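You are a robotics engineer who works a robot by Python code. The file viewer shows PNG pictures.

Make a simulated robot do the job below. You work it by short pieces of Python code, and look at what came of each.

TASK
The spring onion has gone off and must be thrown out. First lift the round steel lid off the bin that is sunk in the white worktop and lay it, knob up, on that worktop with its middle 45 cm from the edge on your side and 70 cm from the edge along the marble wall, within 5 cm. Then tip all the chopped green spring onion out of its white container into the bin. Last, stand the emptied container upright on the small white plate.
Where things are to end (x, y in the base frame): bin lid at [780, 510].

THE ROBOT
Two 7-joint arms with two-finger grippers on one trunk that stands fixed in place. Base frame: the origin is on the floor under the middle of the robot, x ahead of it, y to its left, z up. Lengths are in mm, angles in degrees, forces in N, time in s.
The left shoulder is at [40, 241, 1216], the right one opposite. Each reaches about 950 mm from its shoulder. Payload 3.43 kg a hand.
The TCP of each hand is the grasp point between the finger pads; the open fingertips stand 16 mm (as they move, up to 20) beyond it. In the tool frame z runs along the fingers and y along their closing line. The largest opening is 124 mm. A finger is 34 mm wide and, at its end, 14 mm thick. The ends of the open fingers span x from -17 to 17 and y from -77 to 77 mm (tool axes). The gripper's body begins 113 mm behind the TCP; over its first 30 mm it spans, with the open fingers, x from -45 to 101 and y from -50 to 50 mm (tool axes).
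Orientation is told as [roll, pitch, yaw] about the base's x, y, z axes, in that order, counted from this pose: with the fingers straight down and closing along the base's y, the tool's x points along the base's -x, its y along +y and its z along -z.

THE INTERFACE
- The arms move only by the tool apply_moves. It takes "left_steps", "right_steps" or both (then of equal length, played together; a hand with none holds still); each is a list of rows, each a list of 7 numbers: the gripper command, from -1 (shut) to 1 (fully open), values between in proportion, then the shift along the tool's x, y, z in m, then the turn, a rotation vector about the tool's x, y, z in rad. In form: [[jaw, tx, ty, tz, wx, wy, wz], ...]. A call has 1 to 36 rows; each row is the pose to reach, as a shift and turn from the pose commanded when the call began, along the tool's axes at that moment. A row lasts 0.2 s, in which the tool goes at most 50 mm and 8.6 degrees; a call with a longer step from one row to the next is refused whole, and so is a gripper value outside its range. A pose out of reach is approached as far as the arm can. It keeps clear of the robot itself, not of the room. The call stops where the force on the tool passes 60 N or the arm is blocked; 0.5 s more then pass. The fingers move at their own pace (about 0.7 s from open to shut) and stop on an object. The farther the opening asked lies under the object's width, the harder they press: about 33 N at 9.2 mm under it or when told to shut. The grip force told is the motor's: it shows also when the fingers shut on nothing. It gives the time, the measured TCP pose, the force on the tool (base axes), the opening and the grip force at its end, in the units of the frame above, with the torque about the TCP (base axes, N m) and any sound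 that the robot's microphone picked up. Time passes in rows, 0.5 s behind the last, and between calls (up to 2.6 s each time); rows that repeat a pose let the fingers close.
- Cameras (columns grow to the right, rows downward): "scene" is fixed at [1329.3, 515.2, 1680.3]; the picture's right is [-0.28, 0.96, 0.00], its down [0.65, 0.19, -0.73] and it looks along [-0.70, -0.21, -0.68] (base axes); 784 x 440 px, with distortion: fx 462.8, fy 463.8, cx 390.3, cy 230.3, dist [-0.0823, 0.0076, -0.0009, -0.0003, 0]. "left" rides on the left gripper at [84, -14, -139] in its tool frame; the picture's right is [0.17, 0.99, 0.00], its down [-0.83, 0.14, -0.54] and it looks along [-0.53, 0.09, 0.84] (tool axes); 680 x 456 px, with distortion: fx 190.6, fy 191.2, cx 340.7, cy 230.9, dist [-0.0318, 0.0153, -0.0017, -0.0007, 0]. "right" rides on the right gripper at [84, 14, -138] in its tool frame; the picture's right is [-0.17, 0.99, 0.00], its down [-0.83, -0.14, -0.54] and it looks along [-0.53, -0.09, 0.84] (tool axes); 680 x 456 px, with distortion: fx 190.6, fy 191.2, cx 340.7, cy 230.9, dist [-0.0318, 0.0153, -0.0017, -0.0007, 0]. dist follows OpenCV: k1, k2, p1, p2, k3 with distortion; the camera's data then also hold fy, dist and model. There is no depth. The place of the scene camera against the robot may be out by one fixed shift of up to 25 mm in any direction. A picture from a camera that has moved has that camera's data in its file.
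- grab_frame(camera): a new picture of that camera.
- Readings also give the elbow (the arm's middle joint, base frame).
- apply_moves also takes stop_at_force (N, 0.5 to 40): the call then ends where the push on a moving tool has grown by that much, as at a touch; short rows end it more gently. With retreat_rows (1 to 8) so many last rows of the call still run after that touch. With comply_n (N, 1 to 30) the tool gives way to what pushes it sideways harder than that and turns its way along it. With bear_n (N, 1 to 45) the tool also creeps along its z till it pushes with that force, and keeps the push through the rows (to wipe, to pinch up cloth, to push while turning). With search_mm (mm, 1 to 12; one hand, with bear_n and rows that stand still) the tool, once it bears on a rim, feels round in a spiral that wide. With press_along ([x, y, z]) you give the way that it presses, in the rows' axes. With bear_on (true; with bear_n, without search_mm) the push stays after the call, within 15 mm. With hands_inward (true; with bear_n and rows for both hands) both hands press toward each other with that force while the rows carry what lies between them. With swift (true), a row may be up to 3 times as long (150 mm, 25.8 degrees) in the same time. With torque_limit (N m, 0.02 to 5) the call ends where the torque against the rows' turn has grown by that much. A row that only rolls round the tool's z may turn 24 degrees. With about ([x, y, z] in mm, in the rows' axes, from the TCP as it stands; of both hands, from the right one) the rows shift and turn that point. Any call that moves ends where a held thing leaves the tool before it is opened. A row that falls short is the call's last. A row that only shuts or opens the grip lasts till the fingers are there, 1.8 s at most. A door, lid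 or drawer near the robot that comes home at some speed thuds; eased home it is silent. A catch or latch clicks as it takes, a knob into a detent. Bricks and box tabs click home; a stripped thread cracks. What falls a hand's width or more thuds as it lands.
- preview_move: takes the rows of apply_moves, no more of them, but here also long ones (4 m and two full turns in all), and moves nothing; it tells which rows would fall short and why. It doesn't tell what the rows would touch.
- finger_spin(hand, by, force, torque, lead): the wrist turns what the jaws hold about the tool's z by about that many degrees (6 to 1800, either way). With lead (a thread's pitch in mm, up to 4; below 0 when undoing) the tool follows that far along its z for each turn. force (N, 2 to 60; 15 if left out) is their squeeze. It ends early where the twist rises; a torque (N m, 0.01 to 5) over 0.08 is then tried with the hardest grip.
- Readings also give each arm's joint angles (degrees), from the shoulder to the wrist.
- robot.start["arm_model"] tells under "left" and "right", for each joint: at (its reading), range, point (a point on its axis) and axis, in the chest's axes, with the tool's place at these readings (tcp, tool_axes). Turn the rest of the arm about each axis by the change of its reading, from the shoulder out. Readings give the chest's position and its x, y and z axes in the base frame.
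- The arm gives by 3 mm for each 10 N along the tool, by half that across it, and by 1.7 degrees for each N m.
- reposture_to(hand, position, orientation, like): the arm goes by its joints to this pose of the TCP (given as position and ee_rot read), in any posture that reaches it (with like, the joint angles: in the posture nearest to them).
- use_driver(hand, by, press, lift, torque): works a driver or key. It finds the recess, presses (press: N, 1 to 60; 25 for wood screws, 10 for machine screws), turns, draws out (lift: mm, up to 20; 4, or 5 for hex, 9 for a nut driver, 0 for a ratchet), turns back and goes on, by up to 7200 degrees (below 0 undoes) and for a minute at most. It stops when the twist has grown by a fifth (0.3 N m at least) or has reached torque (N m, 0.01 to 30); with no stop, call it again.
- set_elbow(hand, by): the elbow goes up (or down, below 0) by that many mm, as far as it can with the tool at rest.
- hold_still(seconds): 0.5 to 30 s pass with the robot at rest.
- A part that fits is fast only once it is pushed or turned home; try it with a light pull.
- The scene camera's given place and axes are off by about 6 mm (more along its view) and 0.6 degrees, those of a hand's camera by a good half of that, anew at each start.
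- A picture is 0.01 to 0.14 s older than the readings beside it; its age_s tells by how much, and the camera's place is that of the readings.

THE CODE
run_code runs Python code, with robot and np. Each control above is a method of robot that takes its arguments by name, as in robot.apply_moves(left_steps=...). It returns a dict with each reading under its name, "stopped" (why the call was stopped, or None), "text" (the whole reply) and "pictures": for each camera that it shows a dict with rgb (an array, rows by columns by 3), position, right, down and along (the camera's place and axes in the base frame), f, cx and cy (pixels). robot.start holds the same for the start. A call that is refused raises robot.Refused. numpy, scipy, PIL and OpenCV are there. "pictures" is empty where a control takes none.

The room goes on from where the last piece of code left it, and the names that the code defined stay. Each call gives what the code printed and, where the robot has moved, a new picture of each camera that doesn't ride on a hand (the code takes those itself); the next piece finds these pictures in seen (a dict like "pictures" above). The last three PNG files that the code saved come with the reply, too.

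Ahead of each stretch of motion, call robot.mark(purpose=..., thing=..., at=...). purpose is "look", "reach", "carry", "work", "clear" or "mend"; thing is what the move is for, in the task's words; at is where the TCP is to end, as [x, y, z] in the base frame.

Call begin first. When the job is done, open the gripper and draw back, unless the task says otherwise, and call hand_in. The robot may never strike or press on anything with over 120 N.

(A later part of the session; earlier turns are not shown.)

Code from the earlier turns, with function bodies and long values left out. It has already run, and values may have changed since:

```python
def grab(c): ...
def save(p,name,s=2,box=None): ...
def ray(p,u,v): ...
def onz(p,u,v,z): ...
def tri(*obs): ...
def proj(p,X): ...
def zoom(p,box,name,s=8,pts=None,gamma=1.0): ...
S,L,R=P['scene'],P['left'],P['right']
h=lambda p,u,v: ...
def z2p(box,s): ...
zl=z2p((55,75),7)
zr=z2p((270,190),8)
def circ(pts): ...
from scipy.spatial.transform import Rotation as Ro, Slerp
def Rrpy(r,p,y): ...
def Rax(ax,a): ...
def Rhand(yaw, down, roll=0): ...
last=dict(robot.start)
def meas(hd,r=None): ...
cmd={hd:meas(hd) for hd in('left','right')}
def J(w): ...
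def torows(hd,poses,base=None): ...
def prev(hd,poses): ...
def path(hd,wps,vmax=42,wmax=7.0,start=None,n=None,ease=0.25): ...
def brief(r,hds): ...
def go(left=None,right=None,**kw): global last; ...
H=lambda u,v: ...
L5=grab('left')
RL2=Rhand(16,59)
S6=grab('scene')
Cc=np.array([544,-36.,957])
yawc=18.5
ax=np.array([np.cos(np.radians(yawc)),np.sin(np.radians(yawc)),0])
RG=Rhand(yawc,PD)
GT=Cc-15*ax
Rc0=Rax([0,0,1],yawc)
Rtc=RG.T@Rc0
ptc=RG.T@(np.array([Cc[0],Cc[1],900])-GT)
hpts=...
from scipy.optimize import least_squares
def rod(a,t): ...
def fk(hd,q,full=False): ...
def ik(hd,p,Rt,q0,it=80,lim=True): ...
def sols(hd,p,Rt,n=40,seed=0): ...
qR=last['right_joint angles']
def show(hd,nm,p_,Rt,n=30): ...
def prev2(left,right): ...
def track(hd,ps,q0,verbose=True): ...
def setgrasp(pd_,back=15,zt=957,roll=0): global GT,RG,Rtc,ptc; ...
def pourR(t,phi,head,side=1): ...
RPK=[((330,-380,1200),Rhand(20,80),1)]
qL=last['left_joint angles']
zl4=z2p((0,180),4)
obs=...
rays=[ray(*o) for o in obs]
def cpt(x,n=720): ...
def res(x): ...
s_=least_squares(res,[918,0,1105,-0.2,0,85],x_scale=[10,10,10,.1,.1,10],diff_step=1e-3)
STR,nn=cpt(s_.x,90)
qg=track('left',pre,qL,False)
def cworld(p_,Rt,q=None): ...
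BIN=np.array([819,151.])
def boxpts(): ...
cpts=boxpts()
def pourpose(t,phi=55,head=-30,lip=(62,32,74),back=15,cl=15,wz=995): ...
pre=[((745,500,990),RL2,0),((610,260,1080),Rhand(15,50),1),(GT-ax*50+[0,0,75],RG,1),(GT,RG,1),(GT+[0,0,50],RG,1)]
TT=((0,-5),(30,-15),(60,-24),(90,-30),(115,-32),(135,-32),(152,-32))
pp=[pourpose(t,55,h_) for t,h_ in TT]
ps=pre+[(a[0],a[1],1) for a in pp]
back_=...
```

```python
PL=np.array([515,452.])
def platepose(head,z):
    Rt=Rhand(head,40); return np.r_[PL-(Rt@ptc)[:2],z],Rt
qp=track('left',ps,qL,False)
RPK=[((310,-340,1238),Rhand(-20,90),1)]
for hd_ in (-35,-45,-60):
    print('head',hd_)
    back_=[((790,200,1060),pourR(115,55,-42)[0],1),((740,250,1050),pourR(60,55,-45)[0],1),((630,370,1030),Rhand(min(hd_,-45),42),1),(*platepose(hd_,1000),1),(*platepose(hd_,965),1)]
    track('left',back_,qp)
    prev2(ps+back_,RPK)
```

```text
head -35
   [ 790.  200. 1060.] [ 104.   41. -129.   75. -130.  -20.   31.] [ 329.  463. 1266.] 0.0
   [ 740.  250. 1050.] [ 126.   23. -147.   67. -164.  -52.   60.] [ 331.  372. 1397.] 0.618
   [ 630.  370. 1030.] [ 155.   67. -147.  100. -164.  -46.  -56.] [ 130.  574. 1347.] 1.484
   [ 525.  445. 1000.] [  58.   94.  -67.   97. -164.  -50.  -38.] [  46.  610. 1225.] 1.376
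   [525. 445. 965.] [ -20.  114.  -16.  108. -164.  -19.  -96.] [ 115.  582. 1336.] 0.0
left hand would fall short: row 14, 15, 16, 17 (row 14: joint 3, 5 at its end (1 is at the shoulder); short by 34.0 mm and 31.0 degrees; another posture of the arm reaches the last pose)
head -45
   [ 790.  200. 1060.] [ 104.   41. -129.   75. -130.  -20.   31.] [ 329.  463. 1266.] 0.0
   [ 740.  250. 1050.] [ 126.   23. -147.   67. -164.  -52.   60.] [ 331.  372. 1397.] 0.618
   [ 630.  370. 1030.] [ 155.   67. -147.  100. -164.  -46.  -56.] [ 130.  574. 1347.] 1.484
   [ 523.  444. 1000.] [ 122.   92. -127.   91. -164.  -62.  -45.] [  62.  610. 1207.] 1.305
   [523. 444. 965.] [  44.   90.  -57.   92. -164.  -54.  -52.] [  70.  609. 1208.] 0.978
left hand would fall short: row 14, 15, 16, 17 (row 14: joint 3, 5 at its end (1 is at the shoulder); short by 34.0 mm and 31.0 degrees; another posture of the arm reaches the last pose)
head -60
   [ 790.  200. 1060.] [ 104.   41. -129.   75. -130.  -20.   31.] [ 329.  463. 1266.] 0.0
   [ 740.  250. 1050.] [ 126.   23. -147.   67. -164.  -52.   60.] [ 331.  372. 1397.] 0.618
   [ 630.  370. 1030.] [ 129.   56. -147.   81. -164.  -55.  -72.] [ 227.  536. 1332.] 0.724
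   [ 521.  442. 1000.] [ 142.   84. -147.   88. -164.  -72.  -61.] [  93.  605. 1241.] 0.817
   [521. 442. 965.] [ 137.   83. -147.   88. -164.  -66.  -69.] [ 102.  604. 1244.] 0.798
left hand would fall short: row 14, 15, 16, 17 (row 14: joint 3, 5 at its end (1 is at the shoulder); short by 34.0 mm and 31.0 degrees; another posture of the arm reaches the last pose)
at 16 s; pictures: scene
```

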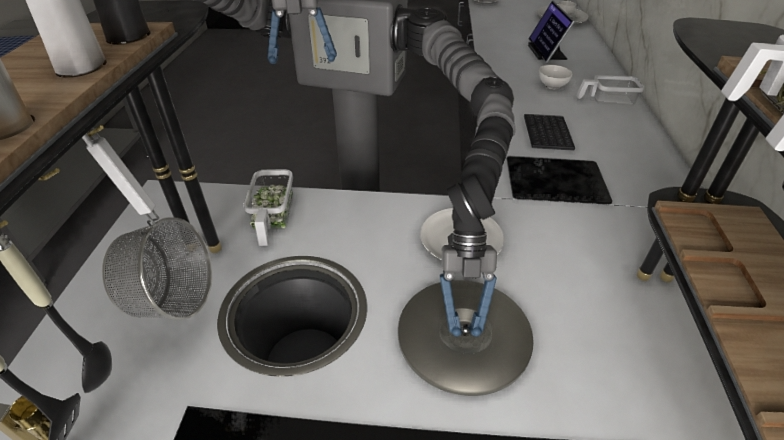

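```python
print('A: stay right of the straight wrist')
TT=((0,-5),(30,-20),(60,-30),(90,-38),(115,-44),(135,-45),(152,-45))
psA=pre+[(*pourpose(t,50,h_)[:2],1) for t,h_ in TT]
qp=track('left',psA,qL)
for hd_ in (-30,-45):
    back_=[((790,200,1050),pourR(115,50,-48)[0],1),((740,250,1040),pourR(60,50,-48)[0],1),((630,370,1030),Rhand(-45,48),1),(*platepose(hd_,1000),1),(*platepose(hd_,965),1)]
    print(hd_);track('left',back_,qp)
    prev2(psA+back_,RPK)
print('B: through it, back by the left')
qp=track('left',ps,qL,False)
for hd_ in (-20,):
    back_=[((790,200,1060),pourR(125,55,-10)[0],1),((740,250,1050),pourR(70,40,0)[0],1),((630,370,1030),Rhand(-5,42),1),(*platepose(hd_,1000),1),(*platepose(hd_,965),1)]
    track('left',back_,qp)
    prev2(ps+back_,RPK)
```

```text
A: stay right of the straight wrist
   [745. 500. 990.] [  90.   51.  -93.   64. -125.   72. -166.] [ 293.  509. 1214.] 0.0
   [ 610.  260. 1080.] [ 103.   51.  -97.  116. -152.  100. -128.] [ 289.  507. 1269.] 0.0
   [ 508.  -48. 1031.] [ 105.   -2. -107.  109. -164.  126.  -95.] [ 394.  200. 1303.] 0.0
   [555. -32. 956.] [ 100.   -1. -116.  103. -164.  112.  -88.] [ 402.  205. 1265.] 0.0
   [ 555.  -32. 1006.] [ 105.   -0. -112.  104. -160.  114.  -91.] [ 396.  213. 1298.] 0.0
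   [754. 115. 971.] [  94.   28. -109.   88. -155.   60. -116.] [ 377.  388. 1227.] 0.0
   [ 764.   99. 1007.] [  95.   23.  -98.   69. -118.   67. -130.] [ 388.  358. 1238.] 0.0
   [ 809.   91. 1027.] [  90.   17.  -88.   51. -113.   68.  -99.] [ 398.  321. 1219.] 0.0
   [ 820.  117. 1016.] [  77.   29.  -73.   64. -111.   47.  -73.] [ 367.  393. 1146.] 0.0
   [ 813.  143. 1006.] [ 58.  31. -52.  65. -85.  33. -94.] [ 326.  412. 1060.] 0.0
   [ 808.  162. 1005.] [  46.   24.  -30.   58.  -65.   40. -124.] [303. 376. 997.] 0.0
   [ 805.  177. 1067.] [  45.   19.  -20.   56.  -56.   48. -131.] [305. 354. 987.] 0.0
-30
   [ 790.  200. 1050.] [  59.   39.  -48.   68.  -80.   44. -102.] [ 308.  452. 1078.] 0.0
   [ 740.  250. 1040.] [  86.   41.  -77.   66. -106.   79. -133.] [ 335.  460. 1200.] 0.0
   [ 630.  370. 1030.] [  86.   70.  -85.   92.  -89.   62. -172.] [ 192.  577. 1206.] 0.959
   [ 525.  446. 1000.] [  75.   95.  -86.  112.  -85.   37. -172.] [  42.  610. 1217.] 0.929
   [525. 446. 965.] [ 112.   94. -126.  111.  -87.   34. -172.] [  45.  610. 1197.] 0.712
left hand would fall short: row 15, 16, 17 (row 15: joint 7 at its end (1 is at the shoulder); short by 78.0 mm and 46.0 degrees; another posture of the arm reaches the last pose)
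-45
   [ 790.  200. 1050.] [  59.   39.  -48.   68.  -80.   44. -102.] [ 308.  452. 1078.] 0.0
   [ 740.  250. 1040.] [  86.   41.  -77.   66. -106.   79. -133.] [ 335.  460. 1200.] 0.0
   [ 630.  370. 1030.] [  86.   70.  -85.   92.  -89.   62. -172.] [ 192.  577. 1206.] 0.959
   [ 523.  444. 1000.] [  24.   92.  -35.  102.  -64.   48. -172.] [  65.  609. 1221.] 1.317
   [523. 444. 965.] [  63.   90.  -78.  101.  -62.   45. -172.] [  69.  609. 1207.] 1.361
left hand would fall short: row 15, 16, 17 (row 15: joint 7 at its end (1 is at the shoulder); short by 78.0 mm and 46.0 degrees; another posture of the arm reaches the last pose)
B: through it, back by the left
   [ 790.  200. 1060.] [  79.   44.  -93.   93.    4.  -46. -101.] [ 319.  474. 1158.] 0.0
   [ 740.  250. 1050.] [ 118.   37. -132.   94.   74.  -47. -171.] [ 319.  444. 1343.] 0.0
   [ 630.  370. 1030.] [ 170.   47. -147.  144.  -46.   -8. -172.] [ 111.  497. 1471.] 1.927
   [ 526.  448. 1000.] [ 102.   96. -110.  118. -109.   38. -172.] [  34.  610. 1203.] 1.946
   [526. 448. 965.] [   7.   99.  -30.  117. -108.   19. -171.] [  61.  607. 1260.] 0.205
left hand would fall short: row 15, 16, 17 (row 15: joint 3, 7 at its end (1 is at the shoulder); short by 149.0 mm and 95.0 degrees; another posture of the arm reaches the last pose)
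at 16 s; pictures: scene
```

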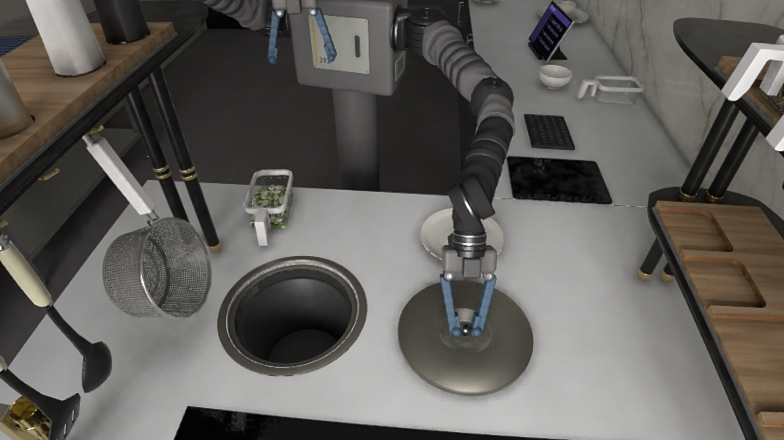

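```python
setgrasp(40,back=-12,zt=956,roll=180)
def pourpose(t,phi=50,head=-30,lip=(60,-34,74),back=15,cl=15,wz=995):
    Rt,d=pourR(t,phi,head,-1)
    W=lambda q:(np.atleast_2d(q)@Rtc.T+ptc)@Rt.T
    lp=W(np.array(lip,float))[0]
    z=max(900+cl-W(cpts)[:,2].min(),925-(hpts@Rt.T)[:,2].min(),wz+245*Rt[2,2])
    xy=BIN-back*d[:2]-lp[:2]
    return np.r_[xy,z],Rt,lp,d
def platepose(head,z):
    Rt=Rhand(head,40,180); return np.r_[PL-(Rt@ptc)[:2],z],Rt
pre=[((745,500,990),RL2,0),((680,370,1070),Rhand(12,56,-50),1),((600,200,1090),Rhand(12,50,-115),1),(GT-ax*50+[0,0,75],RG,1),(GT,RG,1),(GT+[0,0,50],RG,1)]
TT=((0,0),(30,-15),(60,-28),(90,-36),(115,-42),(135,-44),(152,-44))
pp=[pourpose(t,50,h_) for t,h_ in TT]
for (t,_),(p_,Rt,lp,d) in zip(TT,pp):
    print(t,p_.round(),'q',round(np.degrees(np.arcsin(-Rt[2,2]))),'lip',(p_+lp).round(),d.round(2),'str',round(np.linalg.norm(cworld(p_,Rt)[:,None]-STR,axis=2).min()))
ps=pre+[(a[0],a[1],1) for a in pp]
back_=[((790,200,1060),pourR(115,50,-46,-1)[0],1),((740,250,1050),pourR(60,50,-46,-1)[0],1),((630,370,1030),Rhand(-38,46,180),1),(*platepose(-32,1000),1),(*platepose(-32,965),1),((480,480,1080),Rhand(-25,50,180),1)]
track('left',ps+back_,qL)
prev2(ps+back_,RPK)
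```

```text
0 [760. 195. 971.] q 40 lip [808. 161. 989.] [ 0.77 -0.64  0.  ] str 138
30 [ 807.  225. 1007.] q 58 lip [817. 166. 994.] [ 0.1  -0.99  0.  ] str 118
60 [ 866.  188. 1027.] q 56 lip [831. 159. 985.] [-0.83 -0.56  0.  ] str 79
90 [ 852.  157. 1016.] q 36 lip [834. 151. 958.] [-1.   -0.03  0.  ] str 59
115 [ 826.  154. 1006.] q 15 lip [834. 148. 945.] [-0.98  0.2   0.  ] str 54
135 [ 807.  159. 1039.] q -2 lip [834. 147. 985.] [-0.97  0.25  0.  ] str 25
152 [ 792.  162. 1075.] q -17 lip [ 834.  148. 1032.] [-0.97  0.23  0.  ] str 45
   [745. 500. 990.] [  90.   51.  -93.   64. -125.   72. -166.] [ 293.  509. 1214.] 0.0
   [ 680.  370. 1070.] [  94.   56.  -87.   95. -140.   90. -103.] [ 271.  527. 1235.] 0.0
   [ 600.  200. 1090.] [  90.   44.  -79.  117. -164.  116.  -23.] [ 325.  474. 1221.] 0.0
   [ 508.  -48. 1031.] [ 105.   -2. -107.  109. -164.  126.   85.] [ 394.  200. 1303.] 0.0
   [555. -32. 956.] [ 100.   -1. -116.  103. -164.  112.   92.] [ 402.  205. 1265.] 0.0
   [ 555.  -32. 1006.] [ 105.   -0. -112.  104. -160.  114.   89.] [ 396.  213. 1298.] 0.0
   [760. 195. 971.] [  95.   35. -111.   89. -154.   59.   65.] [ 356.  429. 1230.] 0.0
   [ 807.  225. 1007.] [ 101.   27. -114.   58.  -95.   57.  -37.] [ 376.  381. 1267.] 0.0
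   [ 866.  188. 1027.] [  93.    8. -104.   15.  -80.   68. -138.] [ 406.  262. 1226.] 0.015
   [ 852.  157. 1016.] [  87.   27.  -95.   52.  -80.   36. -158.] [ 378.  384. 1196.] 0.0
   [ 826.  154. 1006.] [  57.   29.  -47.   62.  -90.   35. -172.] [ 329.  402. 1053.] 0.48
   [ 807.  159. 1039.] [  43.   19.  -17.   65.  -90.   45. -172.] [300. 351. 980.] 1.113
   [ 792.  162. 1075.] [  39.    7.    2.   64.  -90.   55. -172.] [294. 291. 955.] 1.582
   [ 790.  200. 1060.] [  57.   38.  -43.   71.  -90.   45. -172.] [ 306.  449. 1067.] 1.467
   [ 740.  250. 1050.] [  86.   41.  -76.   68. -108.   80. -139.] [ 335.  461. 1203.] 0.311
   [ 630.  370. 1030.] [  65.   70.  -60.   97. -103.   64.  -35.] [ 181.  579. 1168.] 0.0
   [ 525.  446. 1000.] [ 51.  95. -63. 111. -78.  36. -39.] [  46.  610. 1228.] 0.0
   [525. 446. 965.] [ 49.  93. -66. 110. -76.  31. -41.] [  53.  610. 1220.] 0.0
   [ 480.  480. 1080.] [ 54. 102. -51. 115. -90.  59. -28.] [   8.  606. 1262.] 0.0
left hand would fall short: row 4, 5, 6, 7, 11, 12, 13, 14, 15 (row 4: the arm would meet the robot's body; short by 76.0 mm and 82.0 degrees; another posture of the arm reaches the last pose)
at 16 s; pictures: scene
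```

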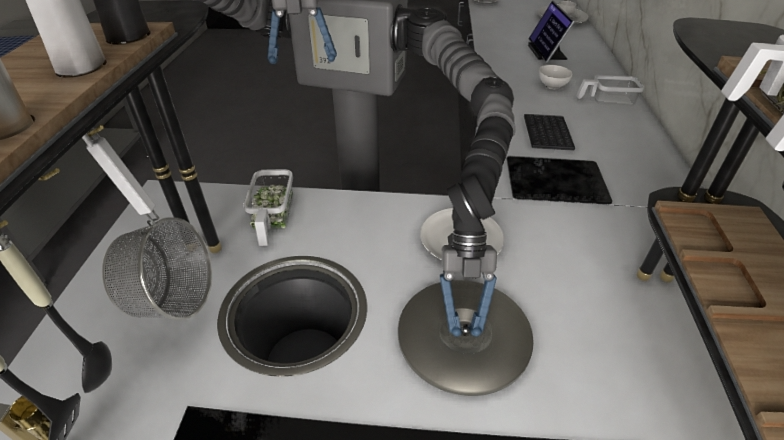

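```python
setgrasp(40,back=-12,zt=956,roll=0)
def pourpose(t,phi=50,head=-30,lip=(60,34,74),back=12,cl=15,wz=995,off=(0,0)):
    Rt,d=pourR(t,phi,head,1)
    W=lambda q:(np.atleast_2d(q)@Rtc.T+ptc)@Rt.T
    lp=W(np.array(lip,float))[0]
    z=max(900+cl-W(cpts)[:,2].min(),925-(hpts@Rt.T)[:,2].min(),wz+245*Rt[2,2])
    xy=BIN-back*d[:2]-lp[:2]+off
    return np.r_[xy,z],Rt,lp,d
def platepose(head,z):
    Rt=Rhand(head,40); return np.r_[PL-(Rt@ptc)[:2],z],Rt
pre=[((745,500,990),RL2,0),((610,260,1080),Rhand(15,50),1),(GT-ax*50+[0,0,75],RG,1),(GT,RG,1),(GT+[0,0,50],RG,1)]
TT=((0,-5),(30,-15),(60,-25),(90,-33),(115,-40),(135,-42),(152,-42))
psA=pre+[(*pourpose(t,50,h_)[:2],1) for t,h_ in TT]
qp=track('left',psA,qL,False)
for hd_ in (-22,-15,-8,0,35):
    back_=[((790,200,1050),pourR(115,50,-42)[0],1),((760,240,1040),pourR(60,50,-25)[0],1),((650,340,1030),Rhand(-12,48),1),(*platepose(hd_,1000),1),(*platepose(hd_,965),1)]
    print(hd_);track('left',back_,qp)
    prev2(psA+back_,RPK)
```

```text
-22
   [ 790.  200. 1050.] [ 59.  41. -52.  74. -87.  34. -85.] [ 299.  465. 1080.] 0.0
   [ 760.  240. 1040.] [  89.   40.  -84.   73. -118.   73.  -97.] [ 341.  452. 1214.] 0.0
   [ 650.  340. 1030.] [  96.   66.  -98.  106. -128.   60. -159.] [ 216.  565. 1229.] 0.0
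   [ 526.  448. 1000.] [  73.   95.  -84.  117. -102.   34. -172.] [  37.  610. 1219.] 0.296
   [526. 448. 965.] [ -16.  114.  -19.  116.  -91.   -2. -170.] [ 106.  582. 1339.] 0.283
left hand would fall short: row 16, 17 (row 16: joint 3, 7 at its end (1 is at the shoulder); short by 51.0 mm and 4.0 degrees; another posture of the arm reaches the last pose)
-15
   [ 790.  200. 1050.] [ 59.  41. -52.  74. -87.  34. -85.] [ 299.  465. 1080.] 0.0
   [ 760.  240. 1040.] [  89.   40.  -84.   73. -118.   73.  -97.] [ 341.  452. 1214.] 0.0
   [ 650.  340. 1030.] [  96.   66.  -98.  106. -128.   60. -159.] [ 216.  565. 1229.] 0.0
   [ 527.  449. 1000.] [  90.   95. -100.  120. -120.   38. -171.] [  35.  610. 1209.] 0.0
   [527. 449. 965.] [  88.   94. -104.  119. -124.   32. -165.] [  42.  610. 1207.] 0.0
every row is in reach
-8
   [ 790.  200. 1050.] [ 59.  41. -52.  74. -87.  34. -85.] [ 299.  465. 1080.] 0.0
   [ 760.  240. 1040.] [  89.   40.  -84.   73. -118.   73.  -97.] [ 341.  452. 1214.] 0.0
   [ 650.  340. 1030.] [  96.   66.  -98.  106. -128.   60. -159.] [ 216.  565. 1229.] 0.0
   [ 527.  450. 1000.] [  90.   95. -100.  124. -134.   43. -154.] [  39.  610. 1209.] 0.0
   [527. 450. 965.] [  88.   94. -104.  122. -141.   38. -147.] [  47.  610. 1207.] 0.0
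every row is in reach
0
   [ 790.  200. 1050.] [ 59.  41. -52.  74. -87.  34. -85.] [ 299.  465. 1080.] 0.0
   [ 760.  240. 1040.] [  89.   40.  -84.   73. -118.   73.  -97.] [ 341.  452. 1214.] 0.0
   [ 650.  340. 1030.] [  96.   66.  -98.  106. -128.   60. -159.] [ 216.  565. 1229.] 0.0
   [ 527.  452. 1000.] [  90.   93. -101.  127. -148.   51. -140.] [  50.  610. 1209.] 0.0
   [527. 452. 965.] [  87.   92. -104.  125. -155.   47. -133.] [  57.  610. 1207.] 0.0
every row is in reach
35
   [ 790.  200. 1050.] [ 59.  41. -52.  74. -87.  34. -85.] [ 299.  465. 1080.] 0.0
   [ 760.  240. 1040.] [  89.   40.  -84.   73. -118.   73.  -97.] [ 341.  452. 1214.] 0.0
   [ 650.  340. 1030.] [  96.   66.  -98.  106. -128.   60. -159.] [ 216.  565. 1229.] 0.0
   [ 525.  459. 1000.] [ 131.   69. -147.  130. -164.   89.  -98.] [ 167.  579. 1292.] 0.115
   [525. 459. 965.] [ 126.   67. -147.  129. -164.   87.  -92.] [ 183.  573. 1287.] 0.175
left hand would fall short: row 16, 17 (row 16: joint 3, 5 at its end (1 is at the shoulder); short by 30.0 mm and 8.0 degrees; another posture of the arm reaches the last pose)
at 16 s; pictures: scene
```

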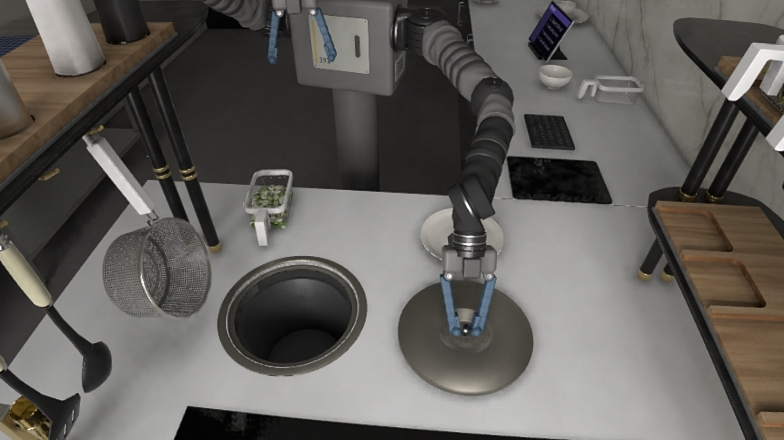

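```python
p0,Rl=cmd['left']
robot.mark(purpose='clear',thing='bin lid',at=[752,502,985])
up=path('left',[((752,502,985),RL2,J(50))],vmax=22)
up=[(a,b,J(36) if i<2 else c) for i,(a,b,c) in enumerate(up)]
up=[(a,b,max(c,J(36))) for a,b,c in up]
go(left=[(p0,Rl,J(36))]*3+up)
S7=grab('scene'); L7=grab('left'); save(L7,'l.png')
```

```text
t 18.2 stopped None
left position=[752.0, 502.4, 984.6] ee_rot=[0.0, -31.1, 15.7] force=[0.3, 0.0, 0.1] wrist_torque=[0.02, 0.0, 0.02] gripper_width=50.5 grip_force=0.0 joint angles=[89.3, 50.1, -92.6, 61.4, -124.0, 70.3, -167.9] elbow=[298.5, 503.0, 1210.2]
["left joints allow a turn about the tool's z of: [0.0, -360.0]"]
at 18 s; pictures: scene, l.png
```

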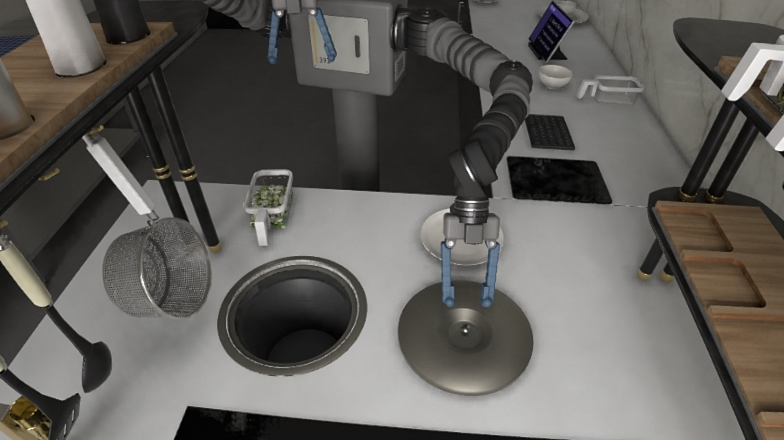

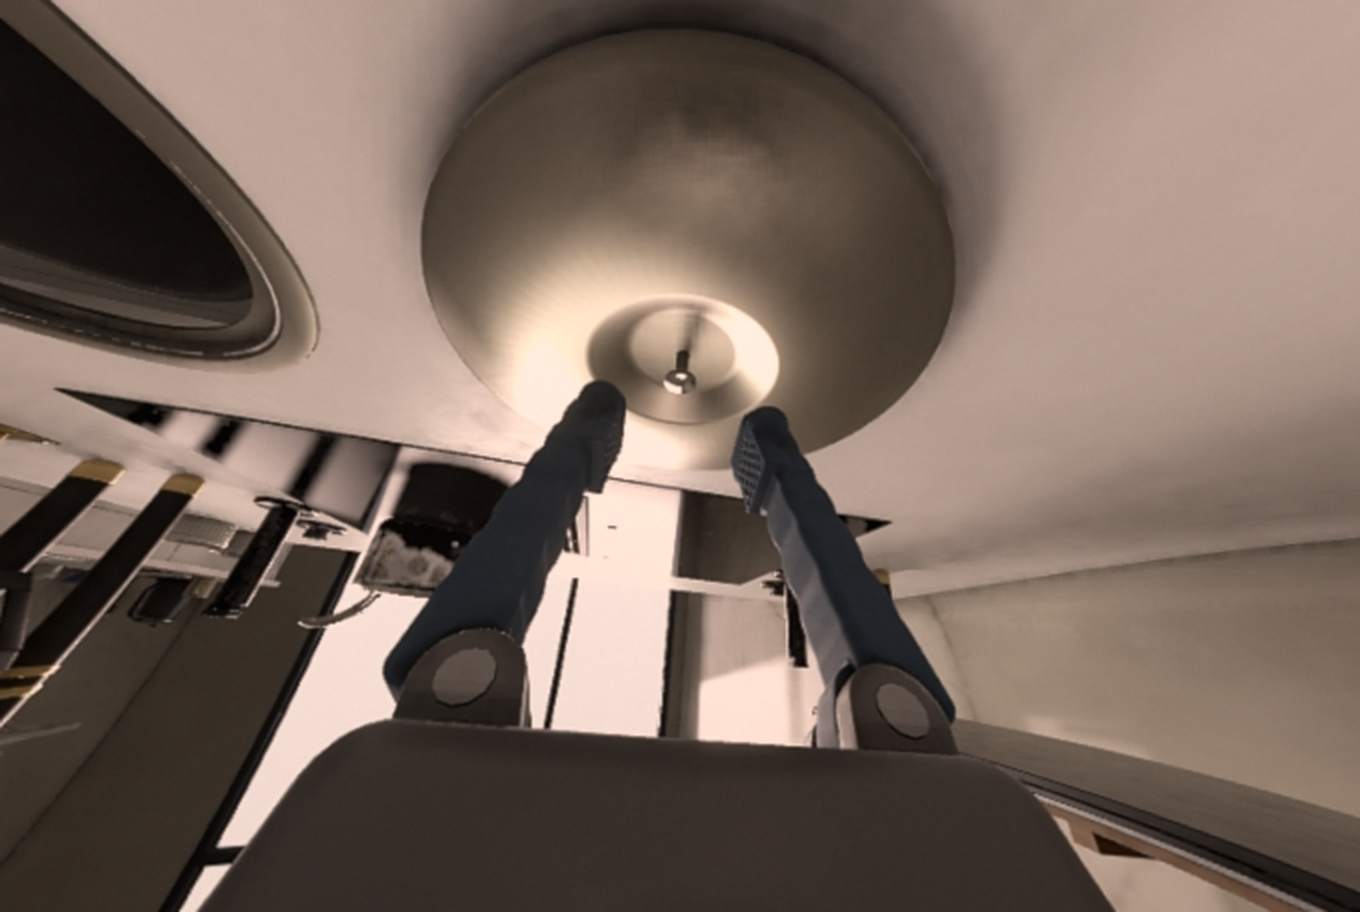

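```python
PG=GT-ax*50+[0,0,75]
pl=path('left',[((630,265,1055),Rhand(15,50),J(100)),(PG,RG,1)],vmax=40)
pr=path('right',[((320,-320,1238),Rhand(-18,90),1)],vmax=42)
print(len(pl),len(pr))
r=prev2(pl+[(GT,RG,1)],pr)
if 'every row' in r['text']:
    robot.mark(purpose='reach',thing='white container of spring onion',at=[float(v) for v in GT.round()])
    go(left=pl,right=pr)
    L8=grab('left'); S8=grab('scene'); R8=grab('right')
    save(L8,'l.png'); save(R8,'r.png')
```

```text
21 11
every row is in reach
left off target by 5.1
right off target by 3.4
t 23.0 stopped None
left position=[504.4, -48.5, 1027.4] ee_rot=[0.2, -50.2, 18.2] force=[0.7, 0.3, -0.3] wrist_torque=[0.0, 0.01, -0.03] gripper_width=122.8 grip_force=0.0 joint angles=[115.4, -6.2, -115.2, 110.2, -147.7, 109.9, -79.8] elbow=[371.2, 173.6, 1358.5]
right position=[317.3, -318.4, 1239.2] ee_rot=[-0.2, 0.1, -18.1] force=[-0.4, 0.4, -0.2] wrist_torque=[0.01, 0.01, 0.0] gripper_width=124.1 grip_force=0.0 joint angles=[140.6, 67.7, -97.9, 121.9, -110.5, 146.6, -160.4] elbow=[149.1, -566.8, 1343.5]
["left joints allow a turn about the tool's z of: [110.0, -260.0]", "right joints allow a turn about the tool's z of: [340.0, -10.0]"]
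at 23 s; pictures: scene, l.png, r.png
```

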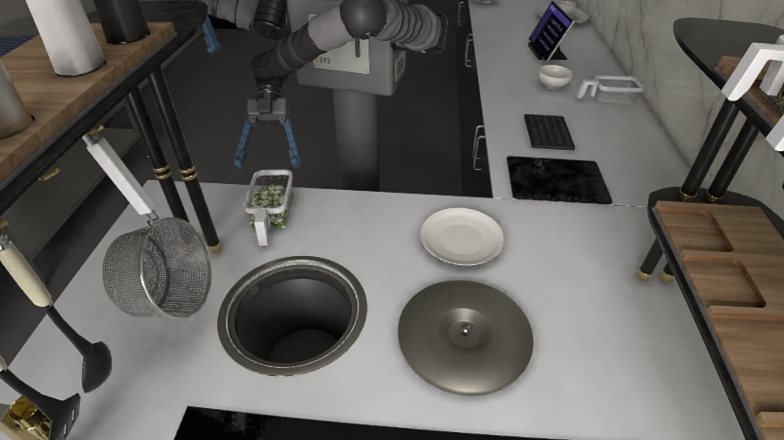

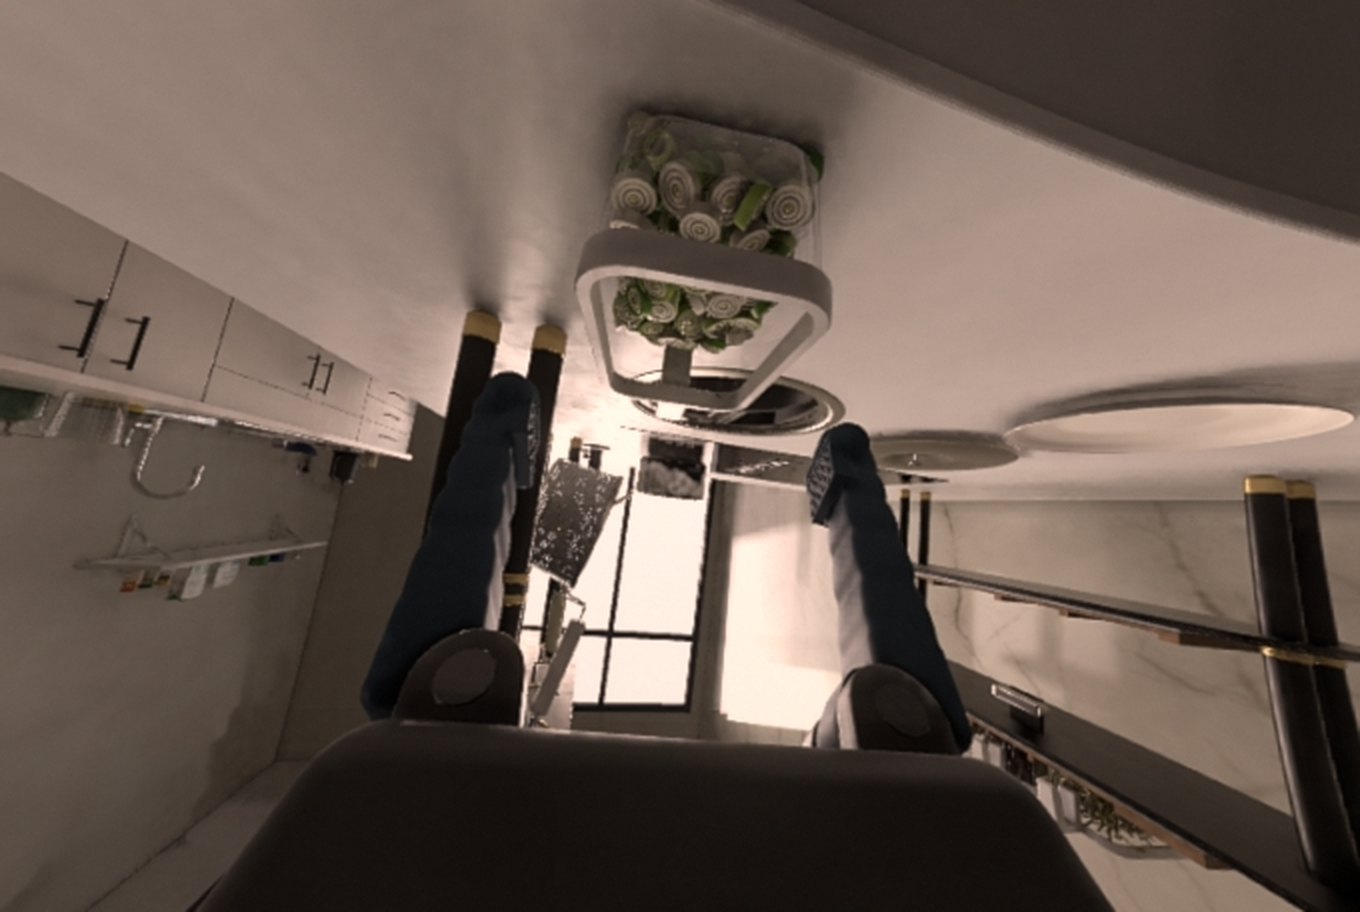

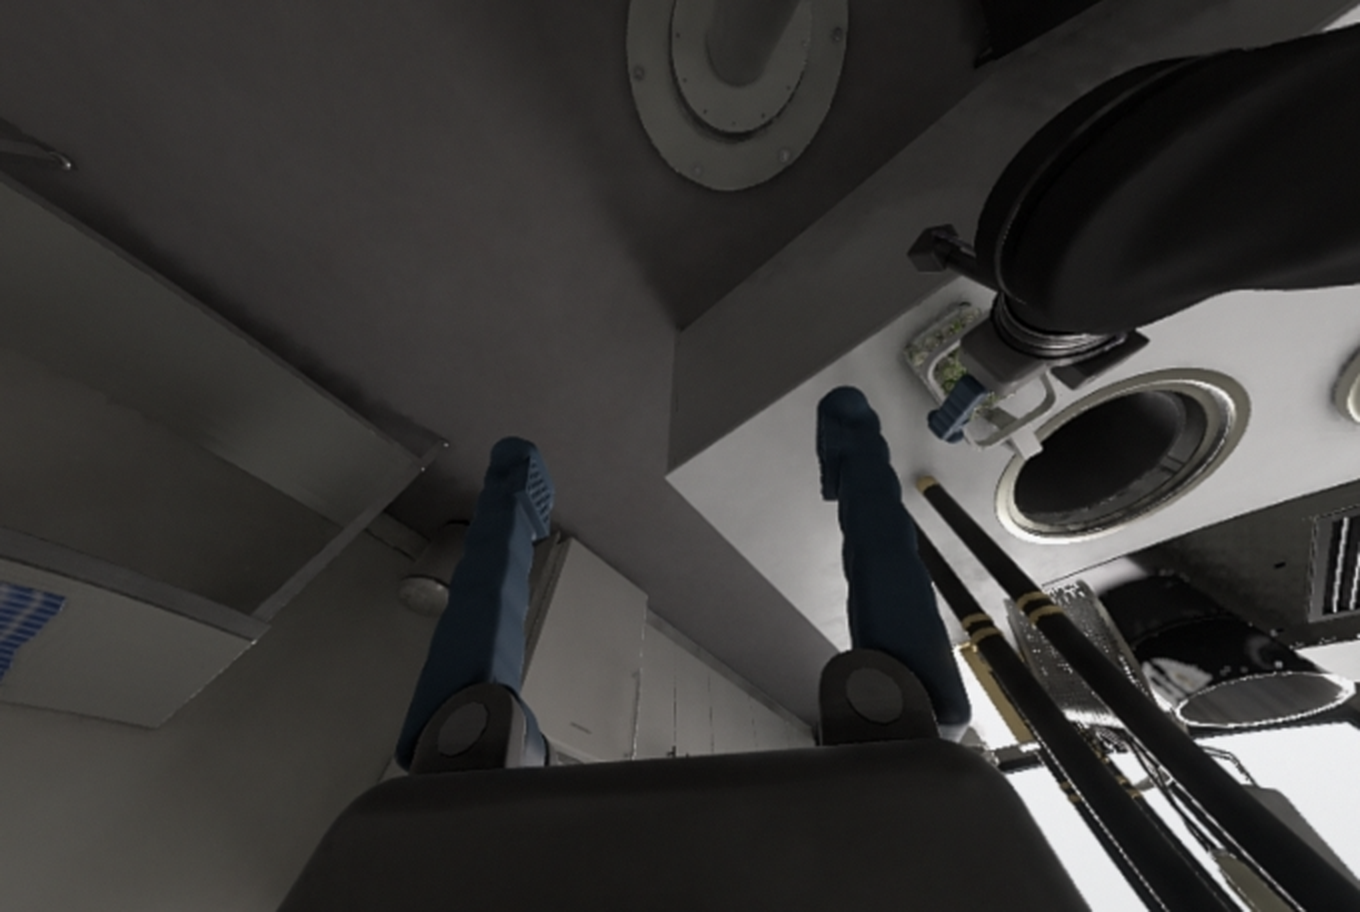

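```python
zoom(L8,(275,45,435,225),'l.png',6,gamma=0.75)
print({k:v for k,v in L8.items() if k in('position','along','right','down')})
```

```text
{'position': array([ 356. , -110.3, 1050.8]), 'right': array([-0.4084,  0.9043, -0.1244]), 'down': array([0.0688, 0.1664, 0.9837]), 'along': array([ 0.9102,  0.3931, -0.1302])}
at 23 s; pictures: l.png
```

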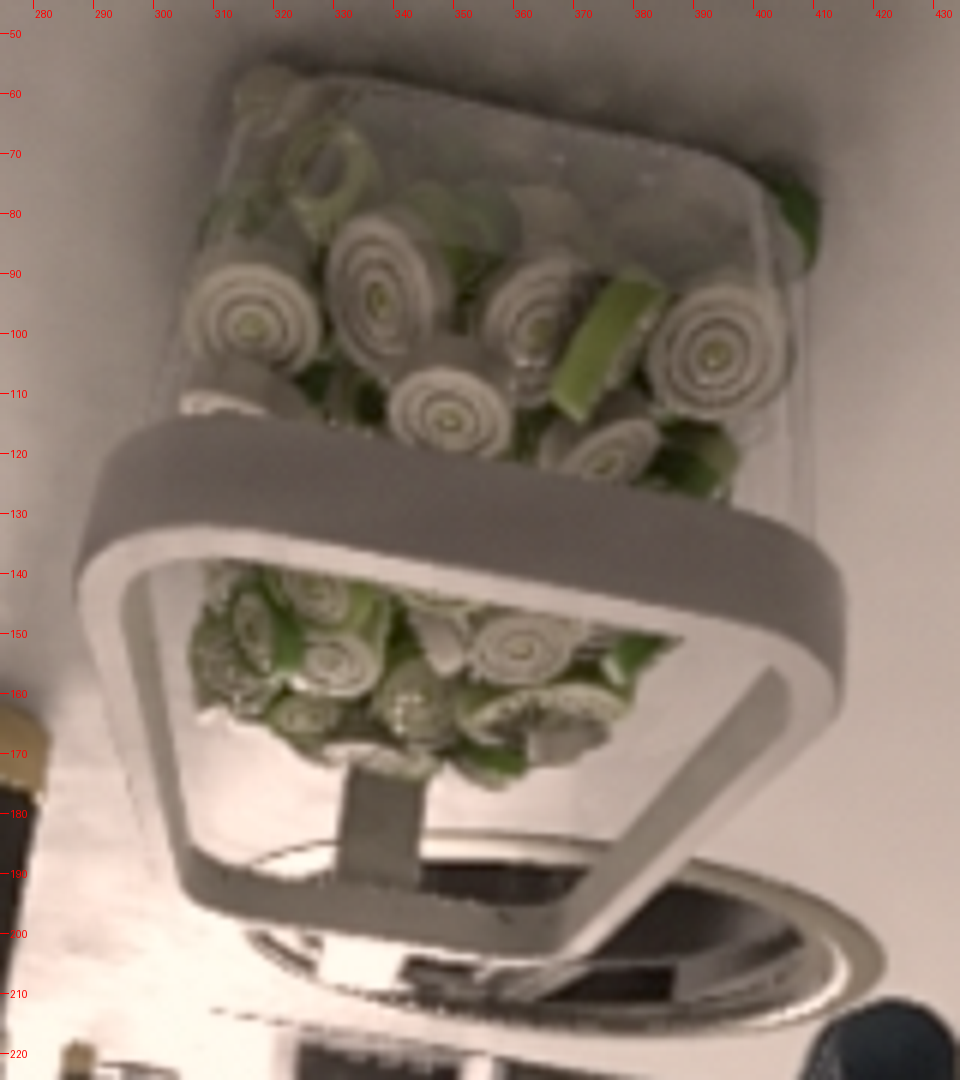

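```python
z8=z2p((275,45),6)
o8=[(L8,*z8(*q)) for q in [(80,600),(120,542),(200,526),(450,570),(700,618),(800,655),(838,710),(760,797),(650,903),(108,690),(150,830)]]
oL=[(L,*zl(*q)) for q in [(88,130),(120,88),(300,125),(480,175),(625,285),(692,500),(765,770),(600,815),(720,835),(200,365),(380,700)]]
oR=[(R,*zr(*q)) for q in [(140,240),(200,182),(300,170),(400,160),(460,200),(490,350),(525,520),(185,400),(240,555),(300,578),(450,567)]]
def rres(x,obs):
    out=[]
    for o in obs:
        P_=onz(*o,x[6])[:2]-x[:2]; c,s=np.cos(x[2]),np.sin(x[2]); q=np.abs([c*P_[0]+s*P_[1],-s*P_[0]+c*P_[1]])-(x[3:5]-x[5])
        out.append(np.linalg.norm(np.maximum(q,0))+min(q.max(),0)-x[5])
    return out
x0=np.array([544,-36,.32,75,47,15,975.])
for nm,ob in (('L8+L',o8+oL),('all',o8+oL+oR)):
    f=least_squares(rres,x0,args=(ob,)); x=f.x; print(nm,x[:2].round(1),np.degrees(x[2]).round(1),x[3:].round(1),np.round(f.fun,1))
xr=x
for z in (970,973,976):
    f=least_squares(lambda y:rres(np.r_[y[:3],xr[3],y[3],y[4],z],o8),[544,-36,.32,47,15]); print(z,f.x.round(2),np.degrees(f.x[2]).round(1),np.round(f.fun,1))
top=onz(L8,*z8(450,570),xr[6]); o,d=ray(L8,*z8(450,455)); print('top',top.round(1),'band bottom',(o+d*((top-o)[:2]@ax[:2])/(d[:2]@ax[:2])).round(1))
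print('bottom near edge',[onz(L8,*z8(*q),900).round() for q in[(330,75),(520,112),(700,150)]])
```

```text
L8+L [543.4 -37.2] 16.1 [ 82.4  49.   19.3 974.9] [-1.  -0.1  1.7  2.7  3.4  1.7  0.7  0.5  2.7 -2.  -4.1  2.5 -2.6 -4.
 -4.  -1.5 -0.8 -2.   0.6 -0.6  5.1  1.2]
all [544.7 -37.5] 16.5 [ 80.7  49.6  15.5 974. ] [-2.4 -0.9  3.3  4.3  4.8  2.4  1.1  1.8  3.7 -3.2 -5.   1.8 -2.1 -1.1
 -1.3 -1.7 -1.3 -3.   1.7  0.6  4.7  1.4  1.4 -3.6 -3.2 -3.4 -1.8 -0.6
  1.4  2.6  0.1 -1.7 -0.7]
970 [ 5.4505e+02 -3.2760e+01  3.2000e-01  5.1530e+01  2.3250e+01] 18.3 [ 0.1  0.3  0.7  0.1 -0.3 -0.9  0.1  0.   0.3 -0.2 -0.3]
973 [ 5.4087e+02 -3.4700e+01  3.2000e-01  4.9610e+01  2.2380e+01] 18.3 [ 0.1  0.3  0.7  0.1 -0.3 -0.9  0.1  0.   0.3 -0.2 -0.3]
976 [ 5.367e+02 -3.664e+01  3.200e-01  4.770e+01  2.152e+01] 18.3 [ 0.1  0.3  0.6  0.1 -0.3 -0.8  0.1  0.   0.3 -0.2 -0.3]
top [464.4 -65.4 974. ] band bottom [464.9 -67.  960.1]
bottom near edge [array([484., -83., 900.]), array([475., -59., 900.]), array([467., -36., 900.])]
at 23 s; pictures: none, as the robot has not moved
```

```python
yawc=18.3; ax=np.array([np.cos(np.radians(yawc)),np.sin(np.radians(yawc)),0]); Rc0=Rax([0,0,1],yawc)
Cc=np.array([542.5,-33.6,957]); setgrasp(40,back=-12,zt=956)
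print(GT)
pl=path('left',[(GT,RG,1)],vmax=20)
r=prev('left',pl)
if 'every row' in r['text']:
    go(left=pl)
    L9=grab('left'); S9=grab('scene'); R9=grab('right')
    save(L9,'l.png'); zoom(S9,(215,125,335,260),'s.png',7,gamma=.8); zoom(R9,(430,120,570,260),'r.png',7,gamma=.7)
```

```text
[553.89310573 -29.83209053 956.        ]
every row is in reach
t 24.7 stopped None
left position=[555.3, -29.0, 956.2] ee_rot=[0.2, -50.2, 18.2] force=[-0.2, 0.5, -0.3] wrist_torque=[0.0, 0.0, -0.02] gripper_width=122.8 grip_force=0.1 joint angles=[108.4, -5.8, -124.2, 103.6, -151.4, 100.3, -75.7] elbow=[391.4, 177.1, 1312.8]
["left joints allow a turn about the tool's z of: [110.0, -260.0]"]
at 25 s; pictures: scene, l.png, s.png, r.png
```

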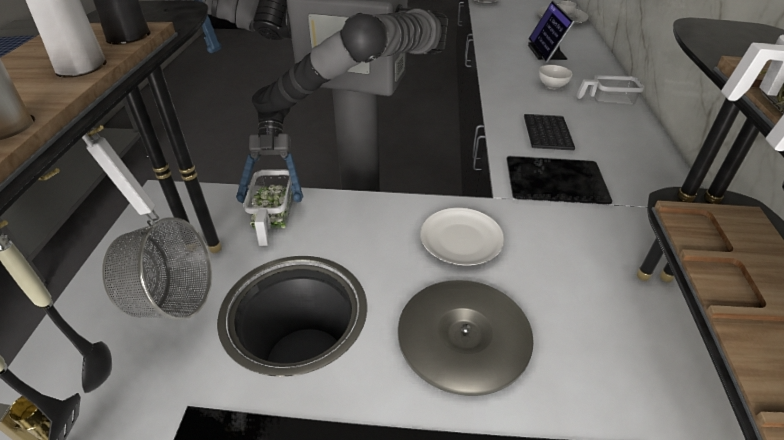

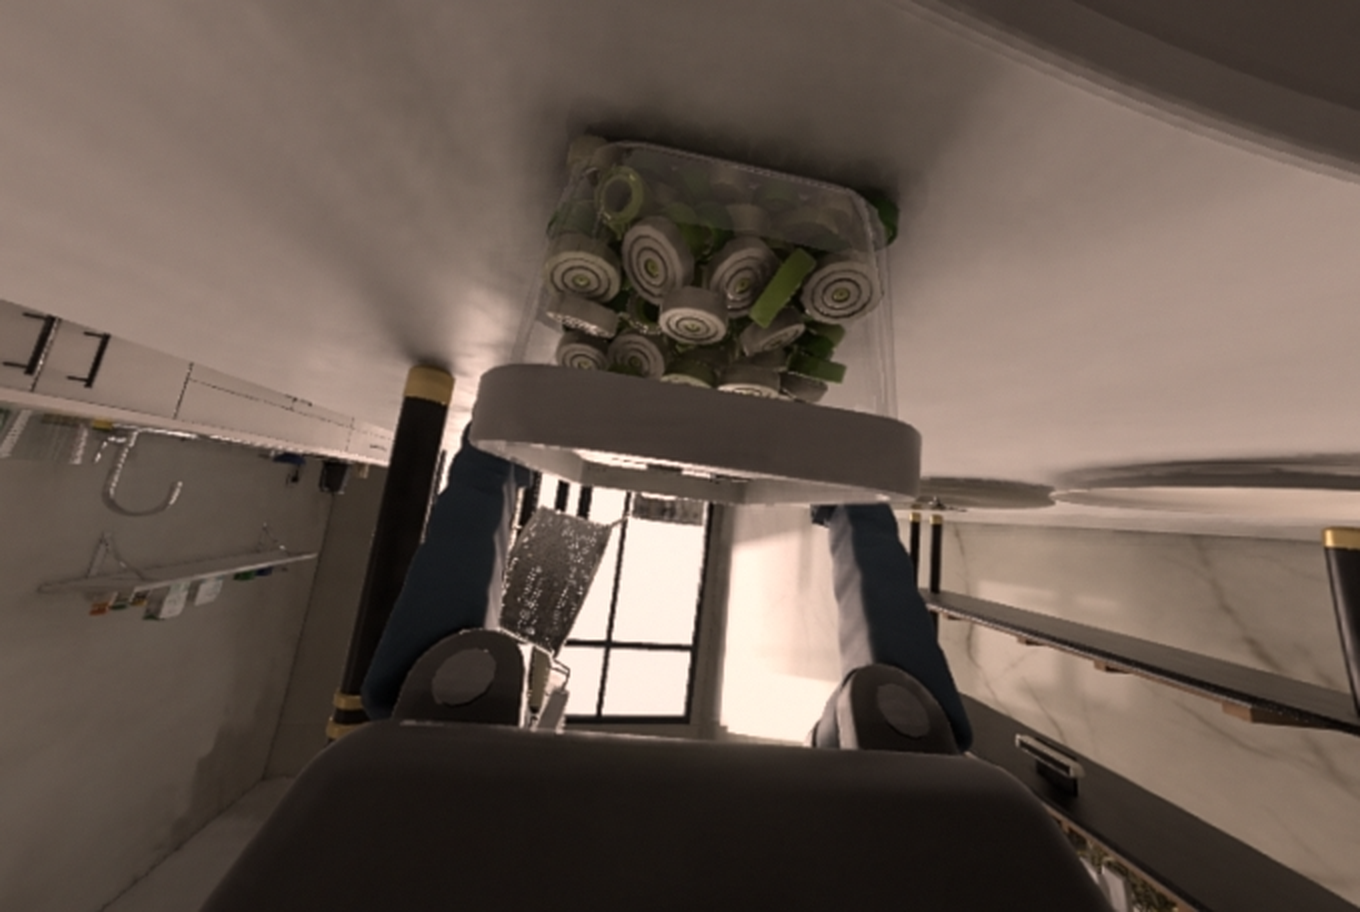

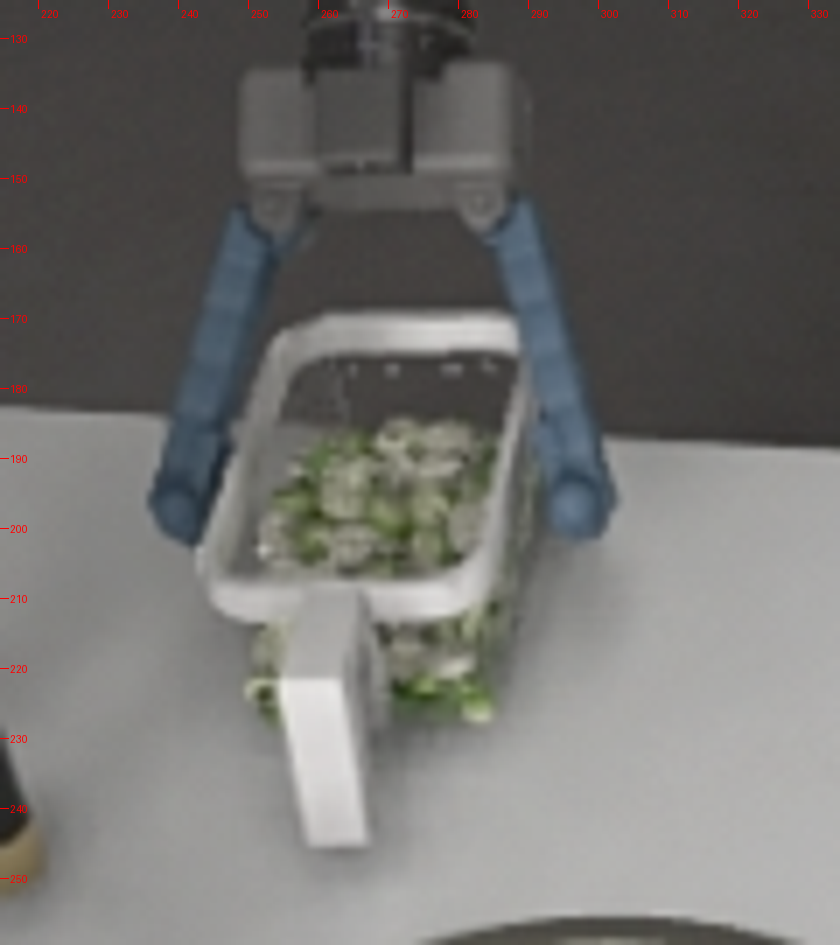

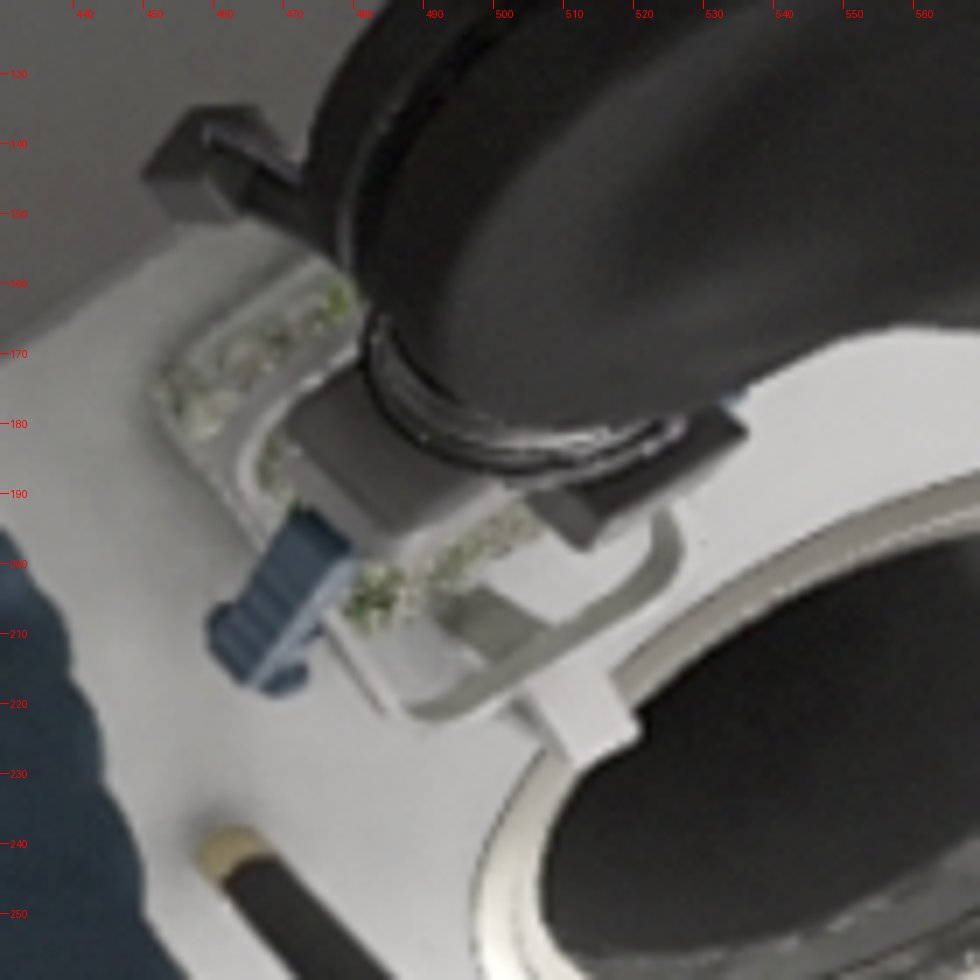

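```python
go(left=[(cmd['left'][0],RG,J(108)),(cmd['left'][0],RG,J(80)),(cmd['left'][0],RG,J(80))])
L10=grab('left'); S10=grab('scene')
save(L10,'l.png'); zoom(S10,(215,125,335,260),'s.png',7,gamma=.8)
```

```text
t 26.1 stopped None
left position=[555.4, -28.9, 956.4] ee_rot=[0.2, -49.8, 18.2] force=[-0.4, -0.3, 0.7] wrist_torque=[0.11, 0.27, 0.06] gripper_width=114.1 grip_force=32.7 joint angles=[108.4, -5.6, -124.0, 103.5, -151.0, 100.1, -75.9] elbow=[392.6, 178.5, 1315.0]
["left joints allow a turn about the tool's z of: [110.0, -260.0]"]
at 26 s; pictures: scene, l.png, s.png
```

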